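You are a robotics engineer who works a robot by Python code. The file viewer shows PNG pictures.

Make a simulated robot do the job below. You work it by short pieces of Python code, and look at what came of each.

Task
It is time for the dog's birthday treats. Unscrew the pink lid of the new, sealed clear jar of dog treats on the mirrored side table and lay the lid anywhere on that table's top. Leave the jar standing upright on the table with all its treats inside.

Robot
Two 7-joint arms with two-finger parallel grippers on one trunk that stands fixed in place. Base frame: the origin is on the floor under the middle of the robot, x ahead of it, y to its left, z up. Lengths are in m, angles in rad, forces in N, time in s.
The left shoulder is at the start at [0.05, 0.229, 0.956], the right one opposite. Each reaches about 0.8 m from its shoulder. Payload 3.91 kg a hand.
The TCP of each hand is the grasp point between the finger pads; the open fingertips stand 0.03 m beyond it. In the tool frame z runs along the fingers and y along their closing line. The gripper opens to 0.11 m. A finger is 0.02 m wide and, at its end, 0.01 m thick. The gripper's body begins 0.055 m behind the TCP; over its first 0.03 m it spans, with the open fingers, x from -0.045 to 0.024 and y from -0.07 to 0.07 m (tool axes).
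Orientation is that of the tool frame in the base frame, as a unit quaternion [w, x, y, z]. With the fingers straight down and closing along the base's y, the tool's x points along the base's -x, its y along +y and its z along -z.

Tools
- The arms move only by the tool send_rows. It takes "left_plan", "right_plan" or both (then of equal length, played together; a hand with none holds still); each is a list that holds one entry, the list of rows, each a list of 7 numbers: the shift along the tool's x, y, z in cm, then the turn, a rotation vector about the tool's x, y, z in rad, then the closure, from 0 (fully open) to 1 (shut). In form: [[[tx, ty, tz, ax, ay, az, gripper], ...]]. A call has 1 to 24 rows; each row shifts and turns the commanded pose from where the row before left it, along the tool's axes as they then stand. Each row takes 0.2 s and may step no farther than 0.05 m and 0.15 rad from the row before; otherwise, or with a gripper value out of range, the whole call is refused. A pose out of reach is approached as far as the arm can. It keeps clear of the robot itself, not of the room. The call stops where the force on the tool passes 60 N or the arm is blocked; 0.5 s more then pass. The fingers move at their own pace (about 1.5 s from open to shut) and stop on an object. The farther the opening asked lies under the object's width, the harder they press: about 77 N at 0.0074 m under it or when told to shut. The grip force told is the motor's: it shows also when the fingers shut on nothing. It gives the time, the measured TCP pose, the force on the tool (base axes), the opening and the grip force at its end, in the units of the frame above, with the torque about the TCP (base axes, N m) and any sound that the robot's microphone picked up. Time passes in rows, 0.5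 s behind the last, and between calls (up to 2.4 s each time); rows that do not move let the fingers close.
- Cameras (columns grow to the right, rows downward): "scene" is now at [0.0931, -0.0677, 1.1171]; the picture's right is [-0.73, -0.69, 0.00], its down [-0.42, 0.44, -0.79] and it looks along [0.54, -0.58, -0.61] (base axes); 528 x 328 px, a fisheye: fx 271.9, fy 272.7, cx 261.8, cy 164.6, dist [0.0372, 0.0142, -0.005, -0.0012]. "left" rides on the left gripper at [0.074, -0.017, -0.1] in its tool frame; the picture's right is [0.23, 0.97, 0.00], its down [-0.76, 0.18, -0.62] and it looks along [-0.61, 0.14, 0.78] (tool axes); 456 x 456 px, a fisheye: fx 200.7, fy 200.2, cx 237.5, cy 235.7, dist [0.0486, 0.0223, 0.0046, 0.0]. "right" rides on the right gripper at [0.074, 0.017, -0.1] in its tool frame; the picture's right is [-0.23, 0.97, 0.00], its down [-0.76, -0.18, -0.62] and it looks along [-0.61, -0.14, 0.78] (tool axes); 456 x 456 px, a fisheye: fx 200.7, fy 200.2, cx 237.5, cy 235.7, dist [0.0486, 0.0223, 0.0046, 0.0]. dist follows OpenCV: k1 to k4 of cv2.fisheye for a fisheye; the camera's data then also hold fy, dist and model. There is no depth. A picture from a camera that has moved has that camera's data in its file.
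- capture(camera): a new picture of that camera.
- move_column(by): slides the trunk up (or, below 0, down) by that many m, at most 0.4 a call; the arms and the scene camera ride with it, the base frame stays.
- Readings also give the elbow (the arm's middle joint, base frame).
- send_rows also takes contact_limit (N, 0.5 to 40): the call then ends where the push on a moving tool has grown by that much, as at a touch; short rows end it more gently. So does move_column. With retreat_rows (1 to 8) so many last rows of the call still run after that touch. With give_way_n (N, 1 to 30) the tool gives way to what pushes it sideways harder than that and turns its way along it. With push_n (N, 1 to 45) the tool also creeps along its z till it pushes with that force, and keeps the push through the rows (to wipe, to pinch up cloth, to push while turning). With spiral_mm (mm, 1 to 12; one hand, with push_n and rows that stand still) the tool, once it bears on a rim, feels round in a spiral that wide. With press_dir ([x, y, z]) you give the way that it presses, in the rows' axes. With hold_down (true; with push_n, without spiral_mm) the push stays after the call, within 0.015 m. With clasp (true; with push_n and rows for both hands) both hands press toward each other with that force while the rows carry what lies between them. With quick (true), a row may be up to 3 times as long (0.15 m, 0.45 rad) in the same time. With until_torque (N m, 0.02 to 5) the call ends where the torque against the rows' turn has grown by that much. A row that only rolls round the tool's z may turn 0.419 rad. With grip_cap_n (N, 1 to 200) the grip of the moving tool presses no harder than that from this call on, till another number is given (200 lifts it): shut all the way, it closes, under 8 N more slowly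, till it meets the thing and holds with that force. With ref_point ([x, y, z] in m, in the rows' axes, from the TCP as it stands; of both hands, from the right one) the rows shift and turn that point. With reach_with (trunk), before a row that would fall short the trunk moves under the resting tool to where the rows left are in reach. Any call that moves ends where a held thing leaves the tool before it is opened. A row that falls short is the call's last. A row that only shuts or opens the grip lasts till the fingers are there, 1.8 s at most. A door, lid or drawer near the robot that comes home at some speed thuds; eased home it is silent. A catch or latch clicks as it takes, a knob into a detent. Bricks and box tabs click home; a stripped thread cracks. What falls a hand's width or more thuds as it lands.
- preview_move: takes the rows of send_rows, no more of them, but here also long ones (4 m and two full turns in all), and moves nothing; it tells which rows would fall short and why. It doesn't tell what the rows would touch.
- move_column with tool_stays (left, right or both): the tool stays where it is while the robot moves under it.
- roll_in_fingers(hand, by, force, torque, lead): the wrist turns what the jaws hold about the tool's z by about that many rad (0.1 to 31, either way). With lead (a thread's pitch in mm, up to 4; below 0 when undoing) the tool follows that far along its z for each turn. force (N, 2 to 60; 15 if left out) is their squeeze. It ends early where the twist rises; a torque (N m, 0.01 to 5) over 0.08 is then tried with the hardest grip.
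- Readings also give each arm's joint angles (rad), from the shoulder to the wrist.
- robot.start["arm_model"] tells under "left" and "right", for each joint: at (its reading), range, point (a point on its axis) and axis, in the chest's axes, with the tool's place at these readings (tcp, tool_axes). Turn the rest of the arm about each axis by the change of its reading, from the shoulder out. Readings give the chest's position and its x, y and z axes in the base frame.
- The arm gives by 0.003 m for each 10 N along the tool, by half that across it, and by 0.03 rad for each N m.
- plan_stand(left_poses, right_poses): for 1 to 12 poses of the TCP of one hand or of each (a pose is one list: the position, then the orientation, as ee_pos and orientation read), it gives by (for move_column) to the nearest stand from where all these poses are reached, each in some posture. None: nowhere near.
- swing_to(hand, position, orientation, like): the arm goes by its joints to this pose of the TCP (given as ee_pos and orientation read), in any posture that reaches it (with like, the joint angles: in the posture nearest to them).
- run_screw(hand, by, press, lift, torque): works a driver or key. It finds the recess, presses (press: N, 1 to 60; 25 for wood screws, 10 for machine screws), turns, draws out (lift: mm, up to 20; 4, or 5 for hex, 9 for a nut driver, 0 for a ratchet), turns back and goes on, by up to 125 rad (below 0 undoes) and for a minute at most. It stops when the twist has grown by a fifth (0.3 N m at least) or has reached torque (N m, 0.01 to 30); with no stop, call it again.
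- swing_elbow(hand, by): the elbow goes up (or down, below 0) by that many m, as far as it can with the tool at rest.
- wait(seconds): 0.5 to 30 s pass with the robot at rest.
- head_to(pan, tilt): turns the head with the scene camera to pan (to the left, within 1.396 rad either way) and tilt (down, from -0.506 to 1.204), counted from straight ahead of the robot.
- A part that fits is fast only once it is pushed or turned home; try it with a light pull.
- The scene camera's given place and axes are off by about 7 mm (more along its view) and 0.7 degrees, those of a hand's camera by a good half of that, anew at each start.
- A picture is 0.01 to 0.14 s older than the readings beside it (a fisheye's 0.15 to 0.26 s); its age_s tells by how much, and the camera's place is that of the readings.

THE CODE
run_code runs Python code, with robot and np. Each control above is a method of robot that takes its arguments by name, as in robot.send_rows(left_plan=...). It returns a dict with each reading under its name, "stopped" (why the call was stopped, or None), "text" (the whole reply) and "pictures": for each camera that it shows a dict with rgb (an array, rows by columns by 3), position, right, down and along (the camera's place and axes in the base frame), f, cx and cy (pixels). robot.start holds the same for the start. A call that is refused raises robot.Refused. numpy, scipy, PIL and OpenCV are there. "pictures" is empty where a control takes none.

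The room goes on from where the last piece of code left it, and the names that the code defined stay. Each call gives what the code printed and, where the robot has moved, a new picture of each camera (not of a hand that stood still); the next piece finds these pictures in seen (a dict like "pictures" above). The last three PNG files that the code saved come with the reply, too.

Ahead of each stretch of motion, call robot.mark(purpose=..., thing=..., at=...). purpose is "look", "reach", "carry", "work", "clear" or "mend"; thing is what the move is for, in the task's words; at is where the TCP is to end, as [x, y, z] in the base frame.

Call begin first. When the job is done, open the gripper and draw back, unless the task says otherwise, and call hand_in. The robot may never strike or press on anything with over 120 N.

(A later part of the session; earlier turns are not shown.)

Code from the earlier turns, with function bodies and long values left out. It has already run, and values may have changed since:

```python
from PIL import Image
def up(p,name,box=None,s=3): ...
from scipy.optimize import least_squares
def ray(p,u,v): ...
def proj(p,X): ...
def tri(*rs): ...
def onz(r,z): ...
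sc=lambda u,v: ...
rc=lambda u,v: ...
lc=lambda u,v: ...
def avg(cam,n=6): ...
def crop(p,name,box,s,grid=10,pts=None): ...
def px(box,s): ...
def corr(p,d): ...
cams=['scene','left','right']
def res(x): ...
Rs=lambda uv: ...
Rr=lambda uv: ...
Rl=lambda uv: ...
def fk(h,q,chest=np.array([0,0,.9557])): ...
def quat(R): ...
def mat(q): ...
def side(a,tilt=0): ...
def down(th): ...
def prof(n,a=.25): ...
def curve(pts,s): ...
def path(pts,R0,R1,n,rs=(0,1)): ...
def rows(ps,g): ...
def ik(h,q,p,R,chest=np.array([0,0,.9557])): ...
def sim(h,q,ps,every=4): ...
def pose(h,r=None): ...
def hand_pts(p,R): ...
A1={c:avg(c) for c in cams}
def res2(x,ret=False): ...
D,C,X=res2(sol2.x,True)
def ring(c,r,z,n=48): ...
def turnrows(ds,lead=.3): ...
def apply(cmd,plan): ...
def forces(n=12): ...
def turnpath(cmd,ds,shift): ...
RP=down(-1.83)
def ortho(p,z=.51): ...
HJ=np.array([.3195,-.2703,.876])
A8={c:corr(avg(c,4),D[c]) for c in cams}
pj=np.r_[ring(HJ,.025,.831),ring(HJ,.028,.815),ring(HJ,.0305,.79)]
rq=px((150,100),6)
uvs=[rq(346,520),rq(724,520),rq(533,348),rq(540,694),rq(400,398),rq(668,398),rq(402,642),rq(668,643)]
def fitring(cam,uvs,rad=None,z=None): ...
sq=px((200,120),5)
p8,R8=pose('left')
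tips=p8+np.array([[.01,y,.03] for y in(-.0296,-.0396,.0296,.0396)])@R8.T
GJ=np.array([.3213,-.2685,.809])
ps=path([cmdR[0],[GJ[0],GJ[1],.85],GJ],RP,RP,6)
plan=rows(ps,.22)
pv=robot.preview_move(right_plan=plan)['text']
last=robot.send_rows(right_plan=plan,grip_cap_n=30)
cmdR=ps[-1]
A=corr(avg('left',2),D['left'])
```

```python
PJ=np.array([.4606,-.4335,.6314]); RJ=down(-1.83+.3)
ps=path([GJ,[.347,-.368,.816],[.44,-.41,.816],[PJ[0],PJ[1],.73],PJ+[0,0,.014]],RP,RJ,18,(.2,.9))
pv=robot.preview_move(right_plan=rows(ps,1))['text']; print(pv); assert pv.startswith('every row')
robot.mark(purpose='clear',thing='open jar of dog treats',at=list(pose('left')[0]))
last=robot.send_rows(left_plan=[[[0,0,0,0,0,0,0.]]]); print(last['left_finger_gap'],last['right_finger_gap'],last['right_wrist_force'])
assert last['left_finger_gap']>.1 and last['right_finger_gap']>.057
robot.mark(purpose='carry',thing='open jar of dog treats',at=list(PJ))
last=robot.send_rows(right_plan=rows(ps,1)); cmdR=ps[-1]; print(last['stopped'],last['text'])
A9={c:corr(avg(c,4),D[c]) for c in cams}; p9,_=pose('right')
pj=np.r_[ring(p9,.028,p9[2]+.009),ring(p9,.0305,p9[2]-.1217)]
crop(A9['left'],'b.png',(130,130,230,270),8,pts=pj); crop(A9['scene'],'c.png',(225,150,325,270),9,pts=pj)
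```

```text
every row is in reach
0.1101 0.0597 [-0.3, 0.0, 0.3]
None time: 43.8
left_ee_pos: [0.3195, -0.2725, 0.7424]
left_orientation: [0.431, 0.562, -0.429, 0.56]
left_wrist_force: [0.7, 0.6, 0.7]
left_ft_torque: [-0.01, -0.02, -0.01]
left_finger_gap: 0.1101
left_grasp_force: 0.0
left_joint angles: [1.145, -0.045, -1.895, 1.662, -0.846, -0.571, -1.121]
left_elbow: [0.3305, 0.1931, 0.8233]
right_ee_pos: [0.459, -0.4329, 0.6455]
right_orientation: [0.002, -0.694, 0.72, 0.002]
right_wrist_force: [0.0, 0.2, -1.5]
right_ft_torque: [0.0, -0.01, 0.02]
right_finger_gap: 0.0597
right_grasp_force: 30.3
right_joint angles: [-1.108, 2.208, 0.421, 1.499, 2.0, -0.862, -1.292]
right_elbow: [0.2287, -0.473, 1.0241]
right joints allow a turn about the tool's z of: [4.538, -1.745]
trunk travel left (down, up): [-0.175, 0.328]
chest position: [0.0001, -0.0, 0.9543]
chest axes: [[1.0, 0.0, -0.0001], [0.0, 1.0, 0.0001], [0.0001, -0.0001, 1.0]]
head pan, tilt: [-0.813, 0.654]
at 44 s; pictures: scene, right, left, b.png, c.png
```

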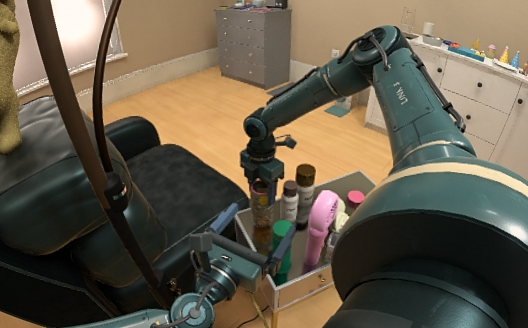

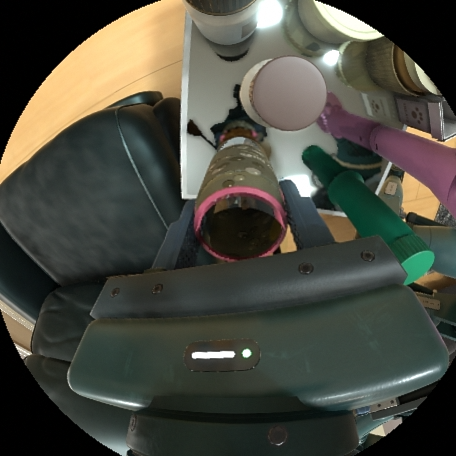

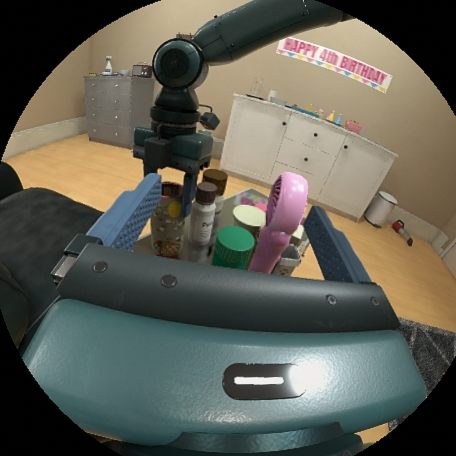

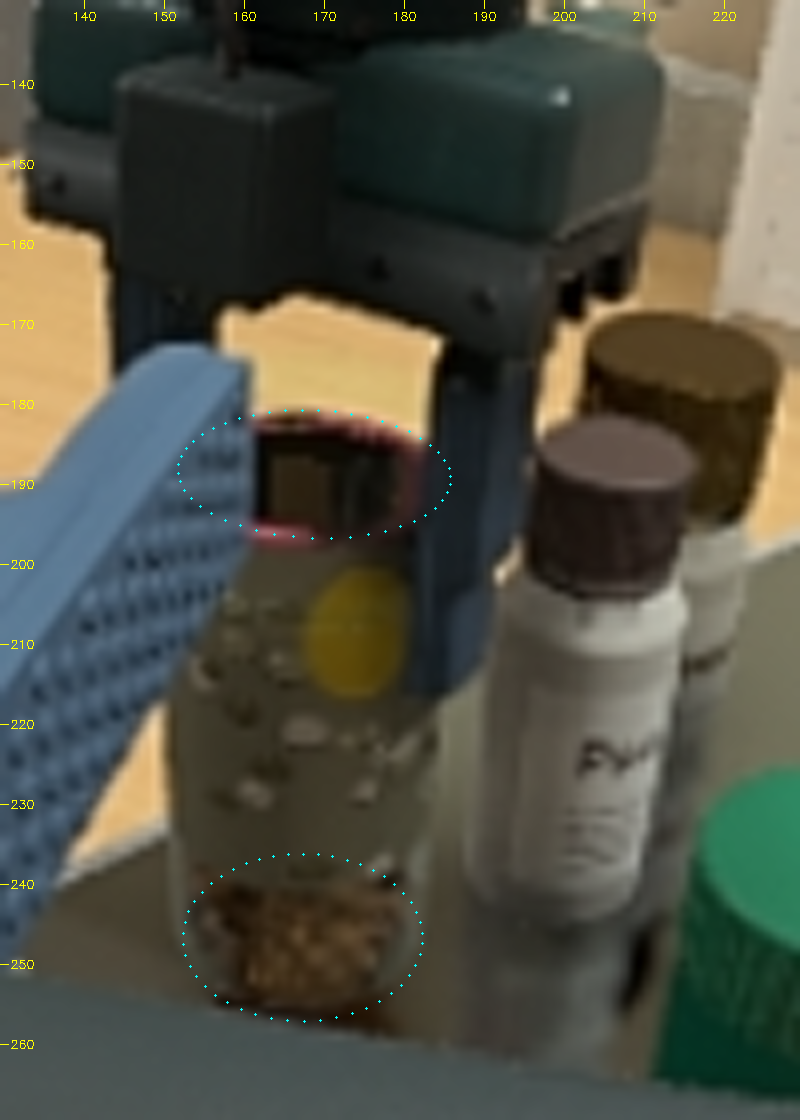

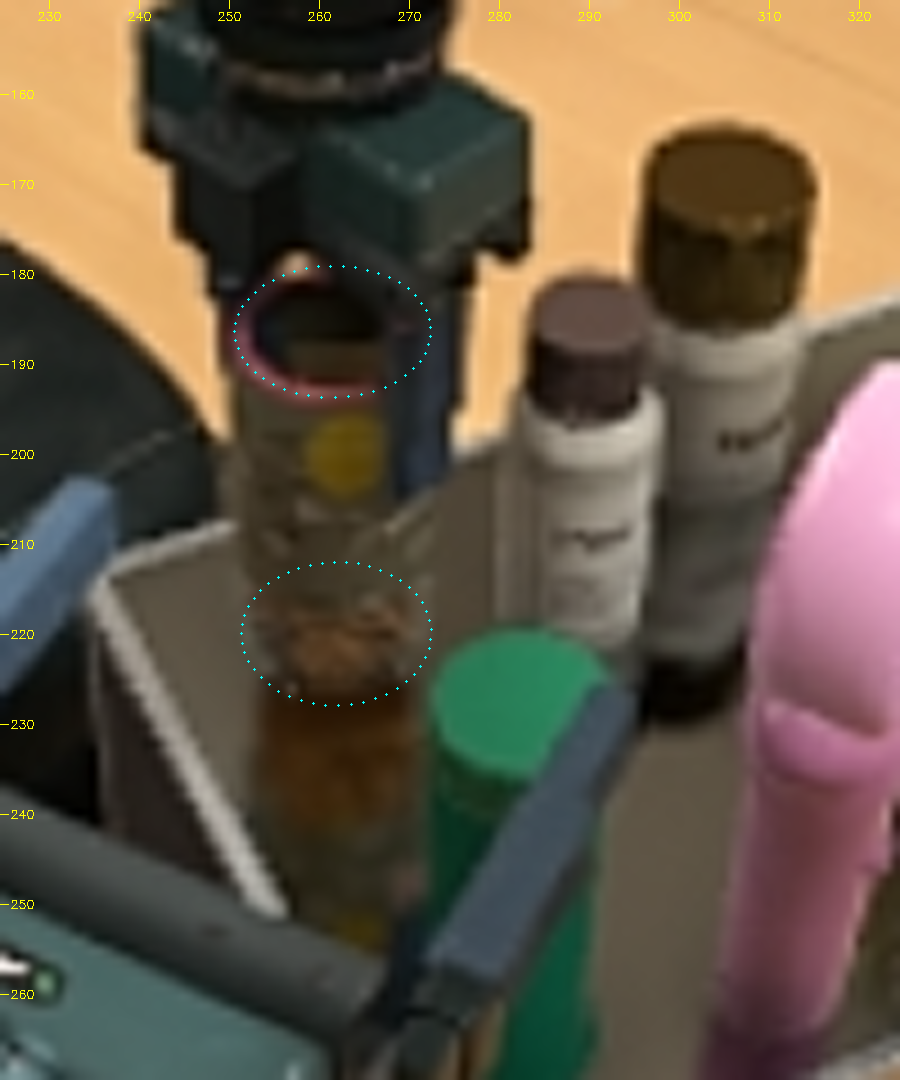

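```python
robot.mark(purpose='carry',thing='open jar of dog treats',at=list(PJ))
last=robot.send_rows(right_plan=[[[0,0,d,0,0,0,1.] for d in(.45,.45,.25,.25,.25,.25,.25,.25)]],contact_limit=3.5)
print(last['stopped'],last['text'])
```

```text
stopped in row 7 (right hand): the force on the tool changed by as much as was asked; the commanded pose now lies on the row's line, as far along as the tool got time: 45.6
left_ee_pos: [0.3194, -0.2725, 0.7424]
left_orientation: [0.432, 0.562, -0.43, 0.56]
left_wrist_force: [0.4, -0.1, 1.2]
left_ft_torque: [0.01, 0.01, -0.01]
left_finger_gap: 0.1101
left_grasp_force: 0.0
left_joint angles: [1.145, -0.045, -1.894, 1.662, -0.845, -0.571, -1.122]
left_elbow: [0.3305, 0.1931, 0.8233]
right_ee_pos: [0.4596, -0.4331, 0.6299]
right_orientation: [0.0, -0.695, 0.719, 0.001]
right_wrist_force: [-0.2, 0.0, 0.7]
right_ft_torque: [-0.08, -0.01, 0.0]
right_finger_gap: 0.0597
right_grasp_force: 30.4
right_joint angles: [-1.136, 2.25, 0.377, 1.478, 2.051, -0.801, -1.314]
right_elbow: [0.2402, -0.4677, 1.0204]
right joints allow a turn about the tool's z of: [4.712, -1.745]
trunk travel left (down, up): [-0.175, 0.328]
chest position: [-0.0, -0.0, 0.9541]
chest axes: [[1.0, 0.0, 0.0], [0.0, 1.0, 0.0], [0.0, 0.0, 1.0]]
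head pan, tilt: [-0.813, 0.654]
stopped in row 7 (right hand): the force on the tool changed by as much as was asked; the commanded pose now lies on the row's line, as far along as the tool got
at 46 s; pictures: scene, right
```

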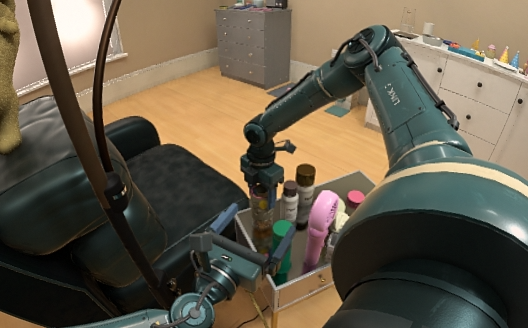

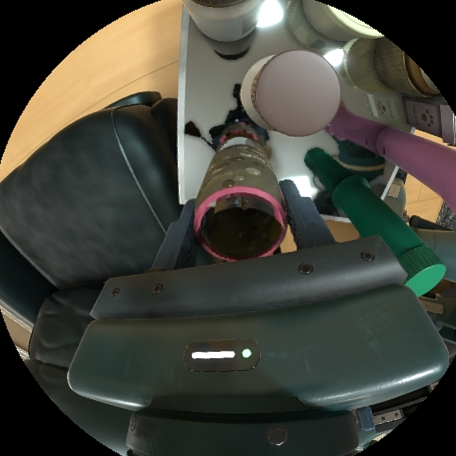

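```python
cmdR=(np.array([PJ[0],PJ[1],.6295]),RJ); END=np.array([.445,-.428,.81])
robot.mark(purpose='clear',thing='open jar of dog treats',at=list(END))
last=robot.send_rows(right_plan=[[[0,0,0,0,0,0,.22]]]); print(last['right_finger_gap']); assert last['right_finger_gap']>.08
ps=path([cmdR[0],[PJ[0],PJ[1],.77],END],RJ,RJ,9)
last=robot.send_rows(right_plan=rows(ps,[.22]*4+[0]*5)); cmdR=ps[-1]; print(last['stopped'],last['text'])
AF={c:corr(avg(c,6),D[c]) for c in cams}
crop(AF['right'],'a.png',(140,0,400,230),5,20)
crop(A1['scene'],'t0.png',(225,150,385,310),5); crop(AF['scene'],'t1.png',(225,150,385,310),5)
crop(A1['left'],'t2.png',(140,155,320,285),4); crop(AF['left'],'t3.png',(140,155,320,285),4)
ld=lambda n:np.array(Image.open(n))
Image.fromarray(ld('a.png')).save('a.png')
Image.fromarray(np.hstack([ld('t0.png'),ld('t1.png')])).save('b.png'); Image.fromarray(np.hstack([ld('t2.png'),ld('t3.png')])).save('c.png')
```

```text
0.0858
None time: 48.6
left_ee_pos: [0.3194, -0.2724, 0.7424]
left_orientation: [0.432, 0.562, -0.43, 0.56]
left_wrist_force: [-0.1, 0.9, -0.4]
left_ft_torque: [0.03, 0.0, 0.03]
left_finger_gap: 0.1101
left_grasp_force: 0.1
left_joint angles: [1.145, -0.045, -1.894, 1.662, -0.846, -0.571, -1.121]
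left_elbow: [0.3305, 0.1931, 0.8233]
right_ee_pos: [0.4441, -0.4295, 0.811]
right_orientation: [0.002, -0.694, 0.72, 0.0]
right_wrist_force: [0.3, -0.4, -0.9]
right_ft_torque: [0.0, 0.01, 0.0]
right_finger_gap: 0.1096
right_grasp_force: 0.0
right_joint angles: [-0.571, 2.168, 0.3, 1.648, 2.07, -1.215, -1.29]
right_elbow: [0.1627, -0.4823, 1.097]
right joints allow a turn about the tool's z of: [4.538, -1.745]
trunk travel left (down, up): [-0.175, 0.328]
chest position: [-0.0, -0.0, 0.9544]
chest axes: [[1.0, 0.0, 0.0], [0.0, 1.0, 0.0], [0.0, 0.0, 1.0]]
head pan, tilt: [-0.813, 0.654]
at 49 s; pictures: scene, right, a.png, b.png, c.png
```

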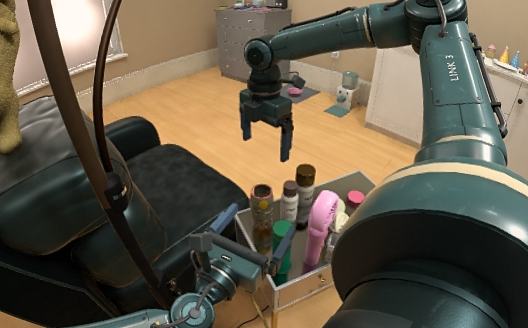

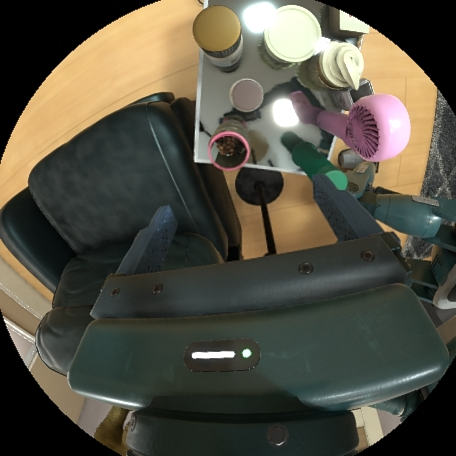

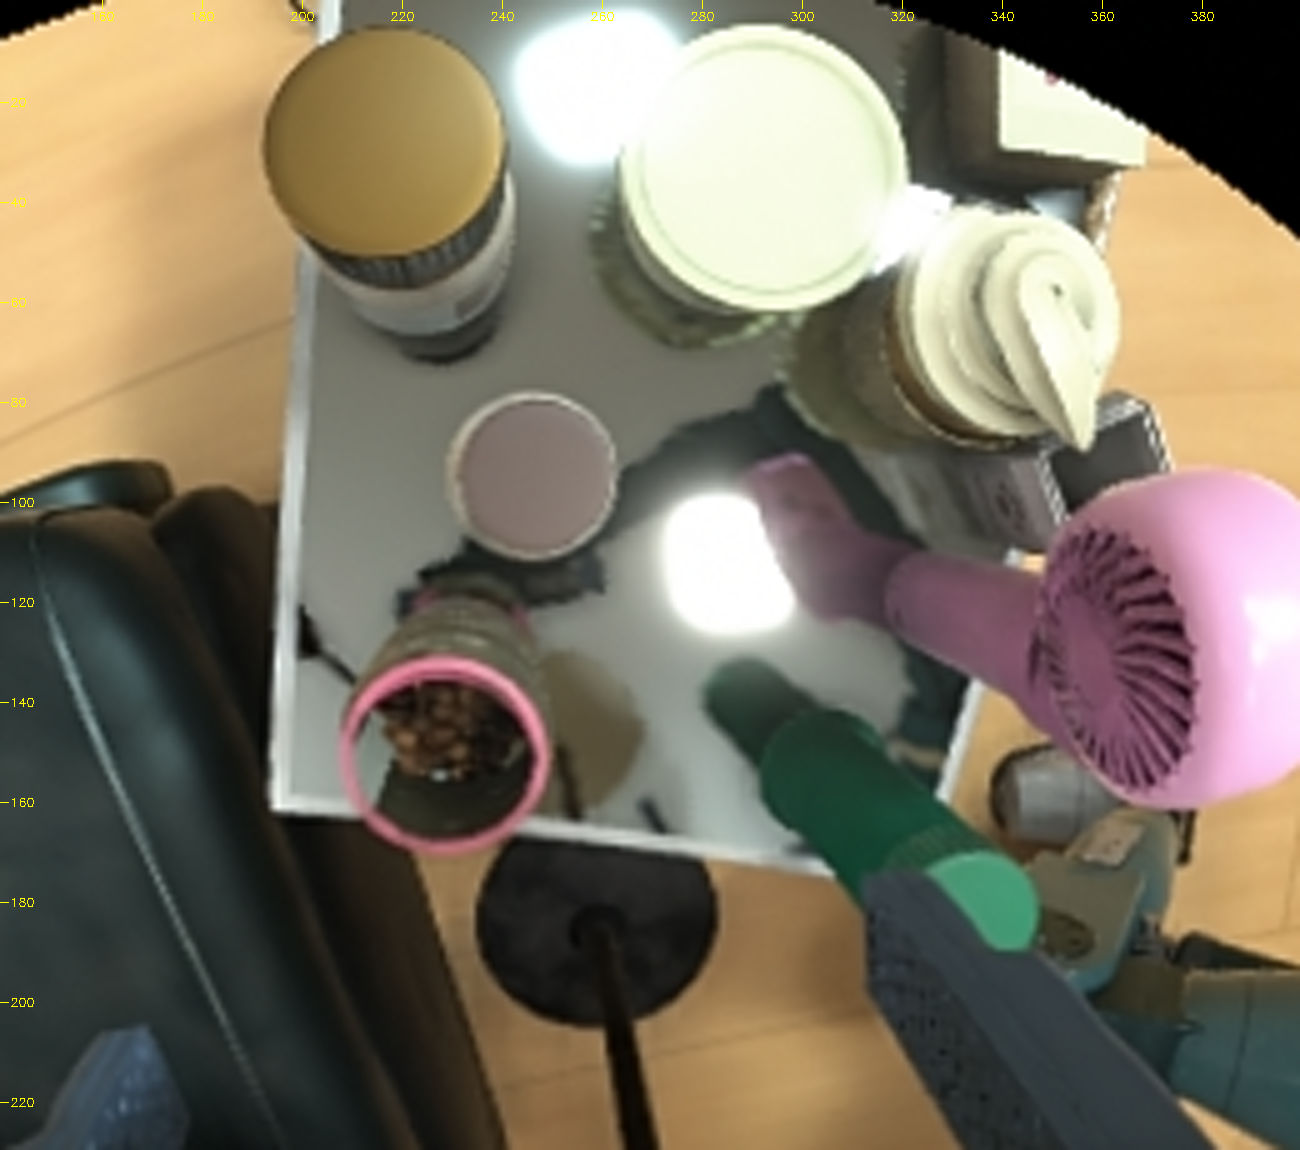

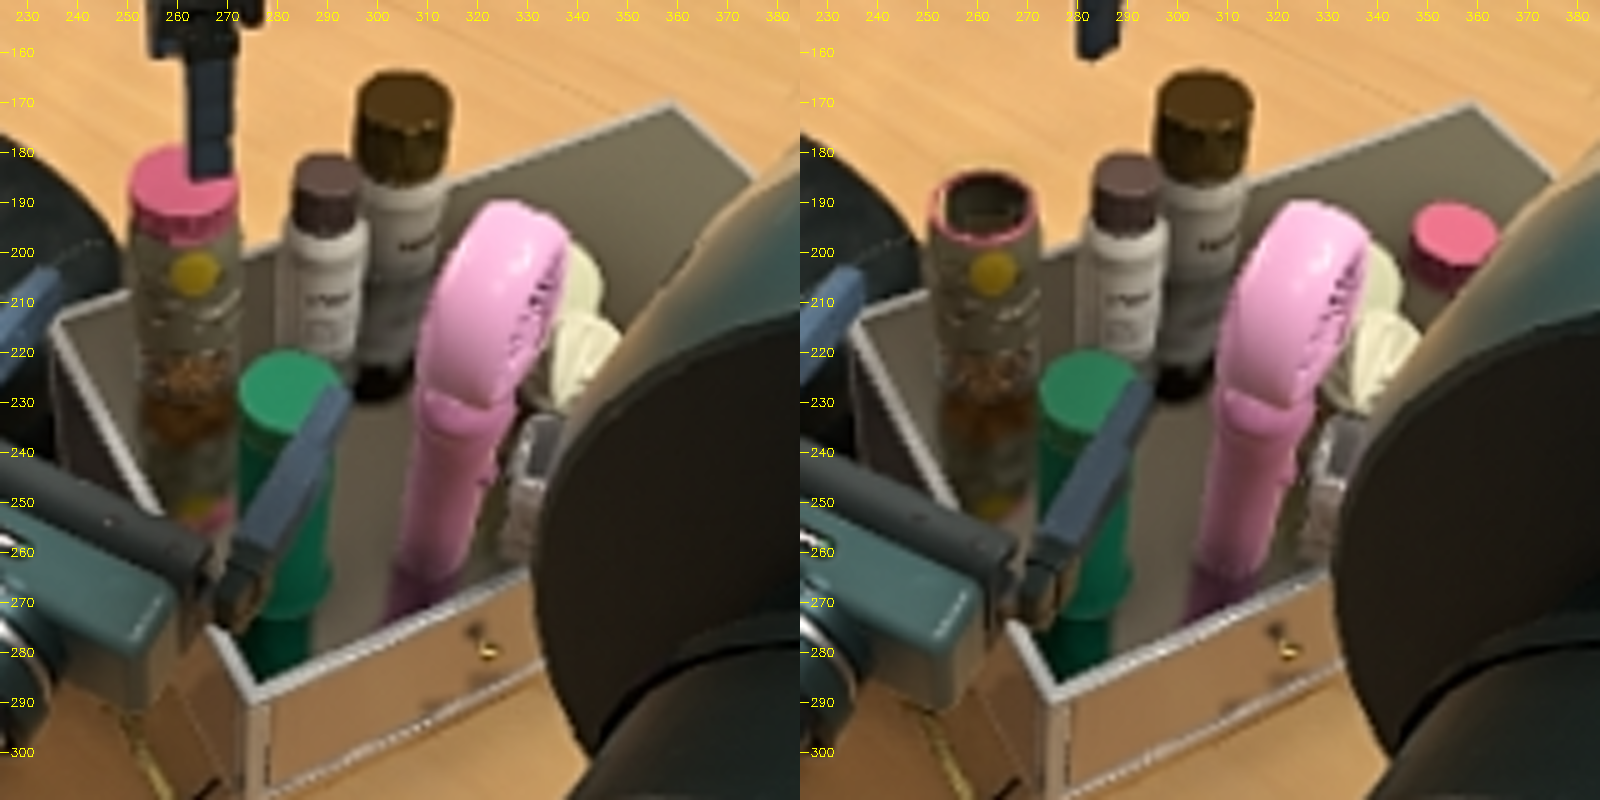

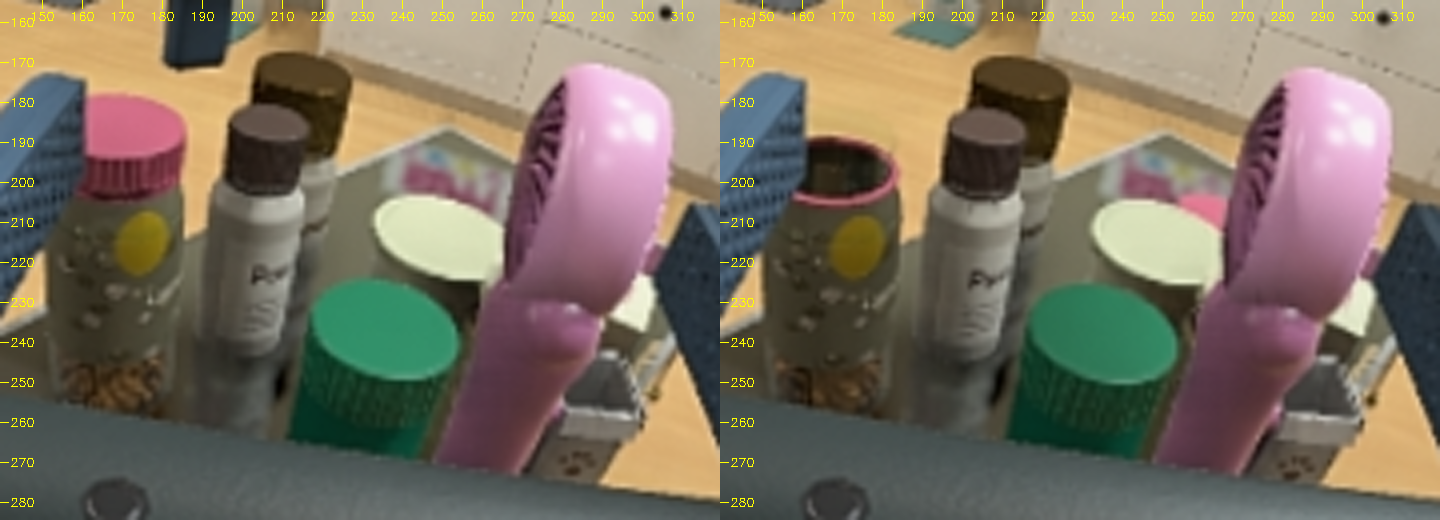

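Request:
hand_in()

```text
Handed in.
```

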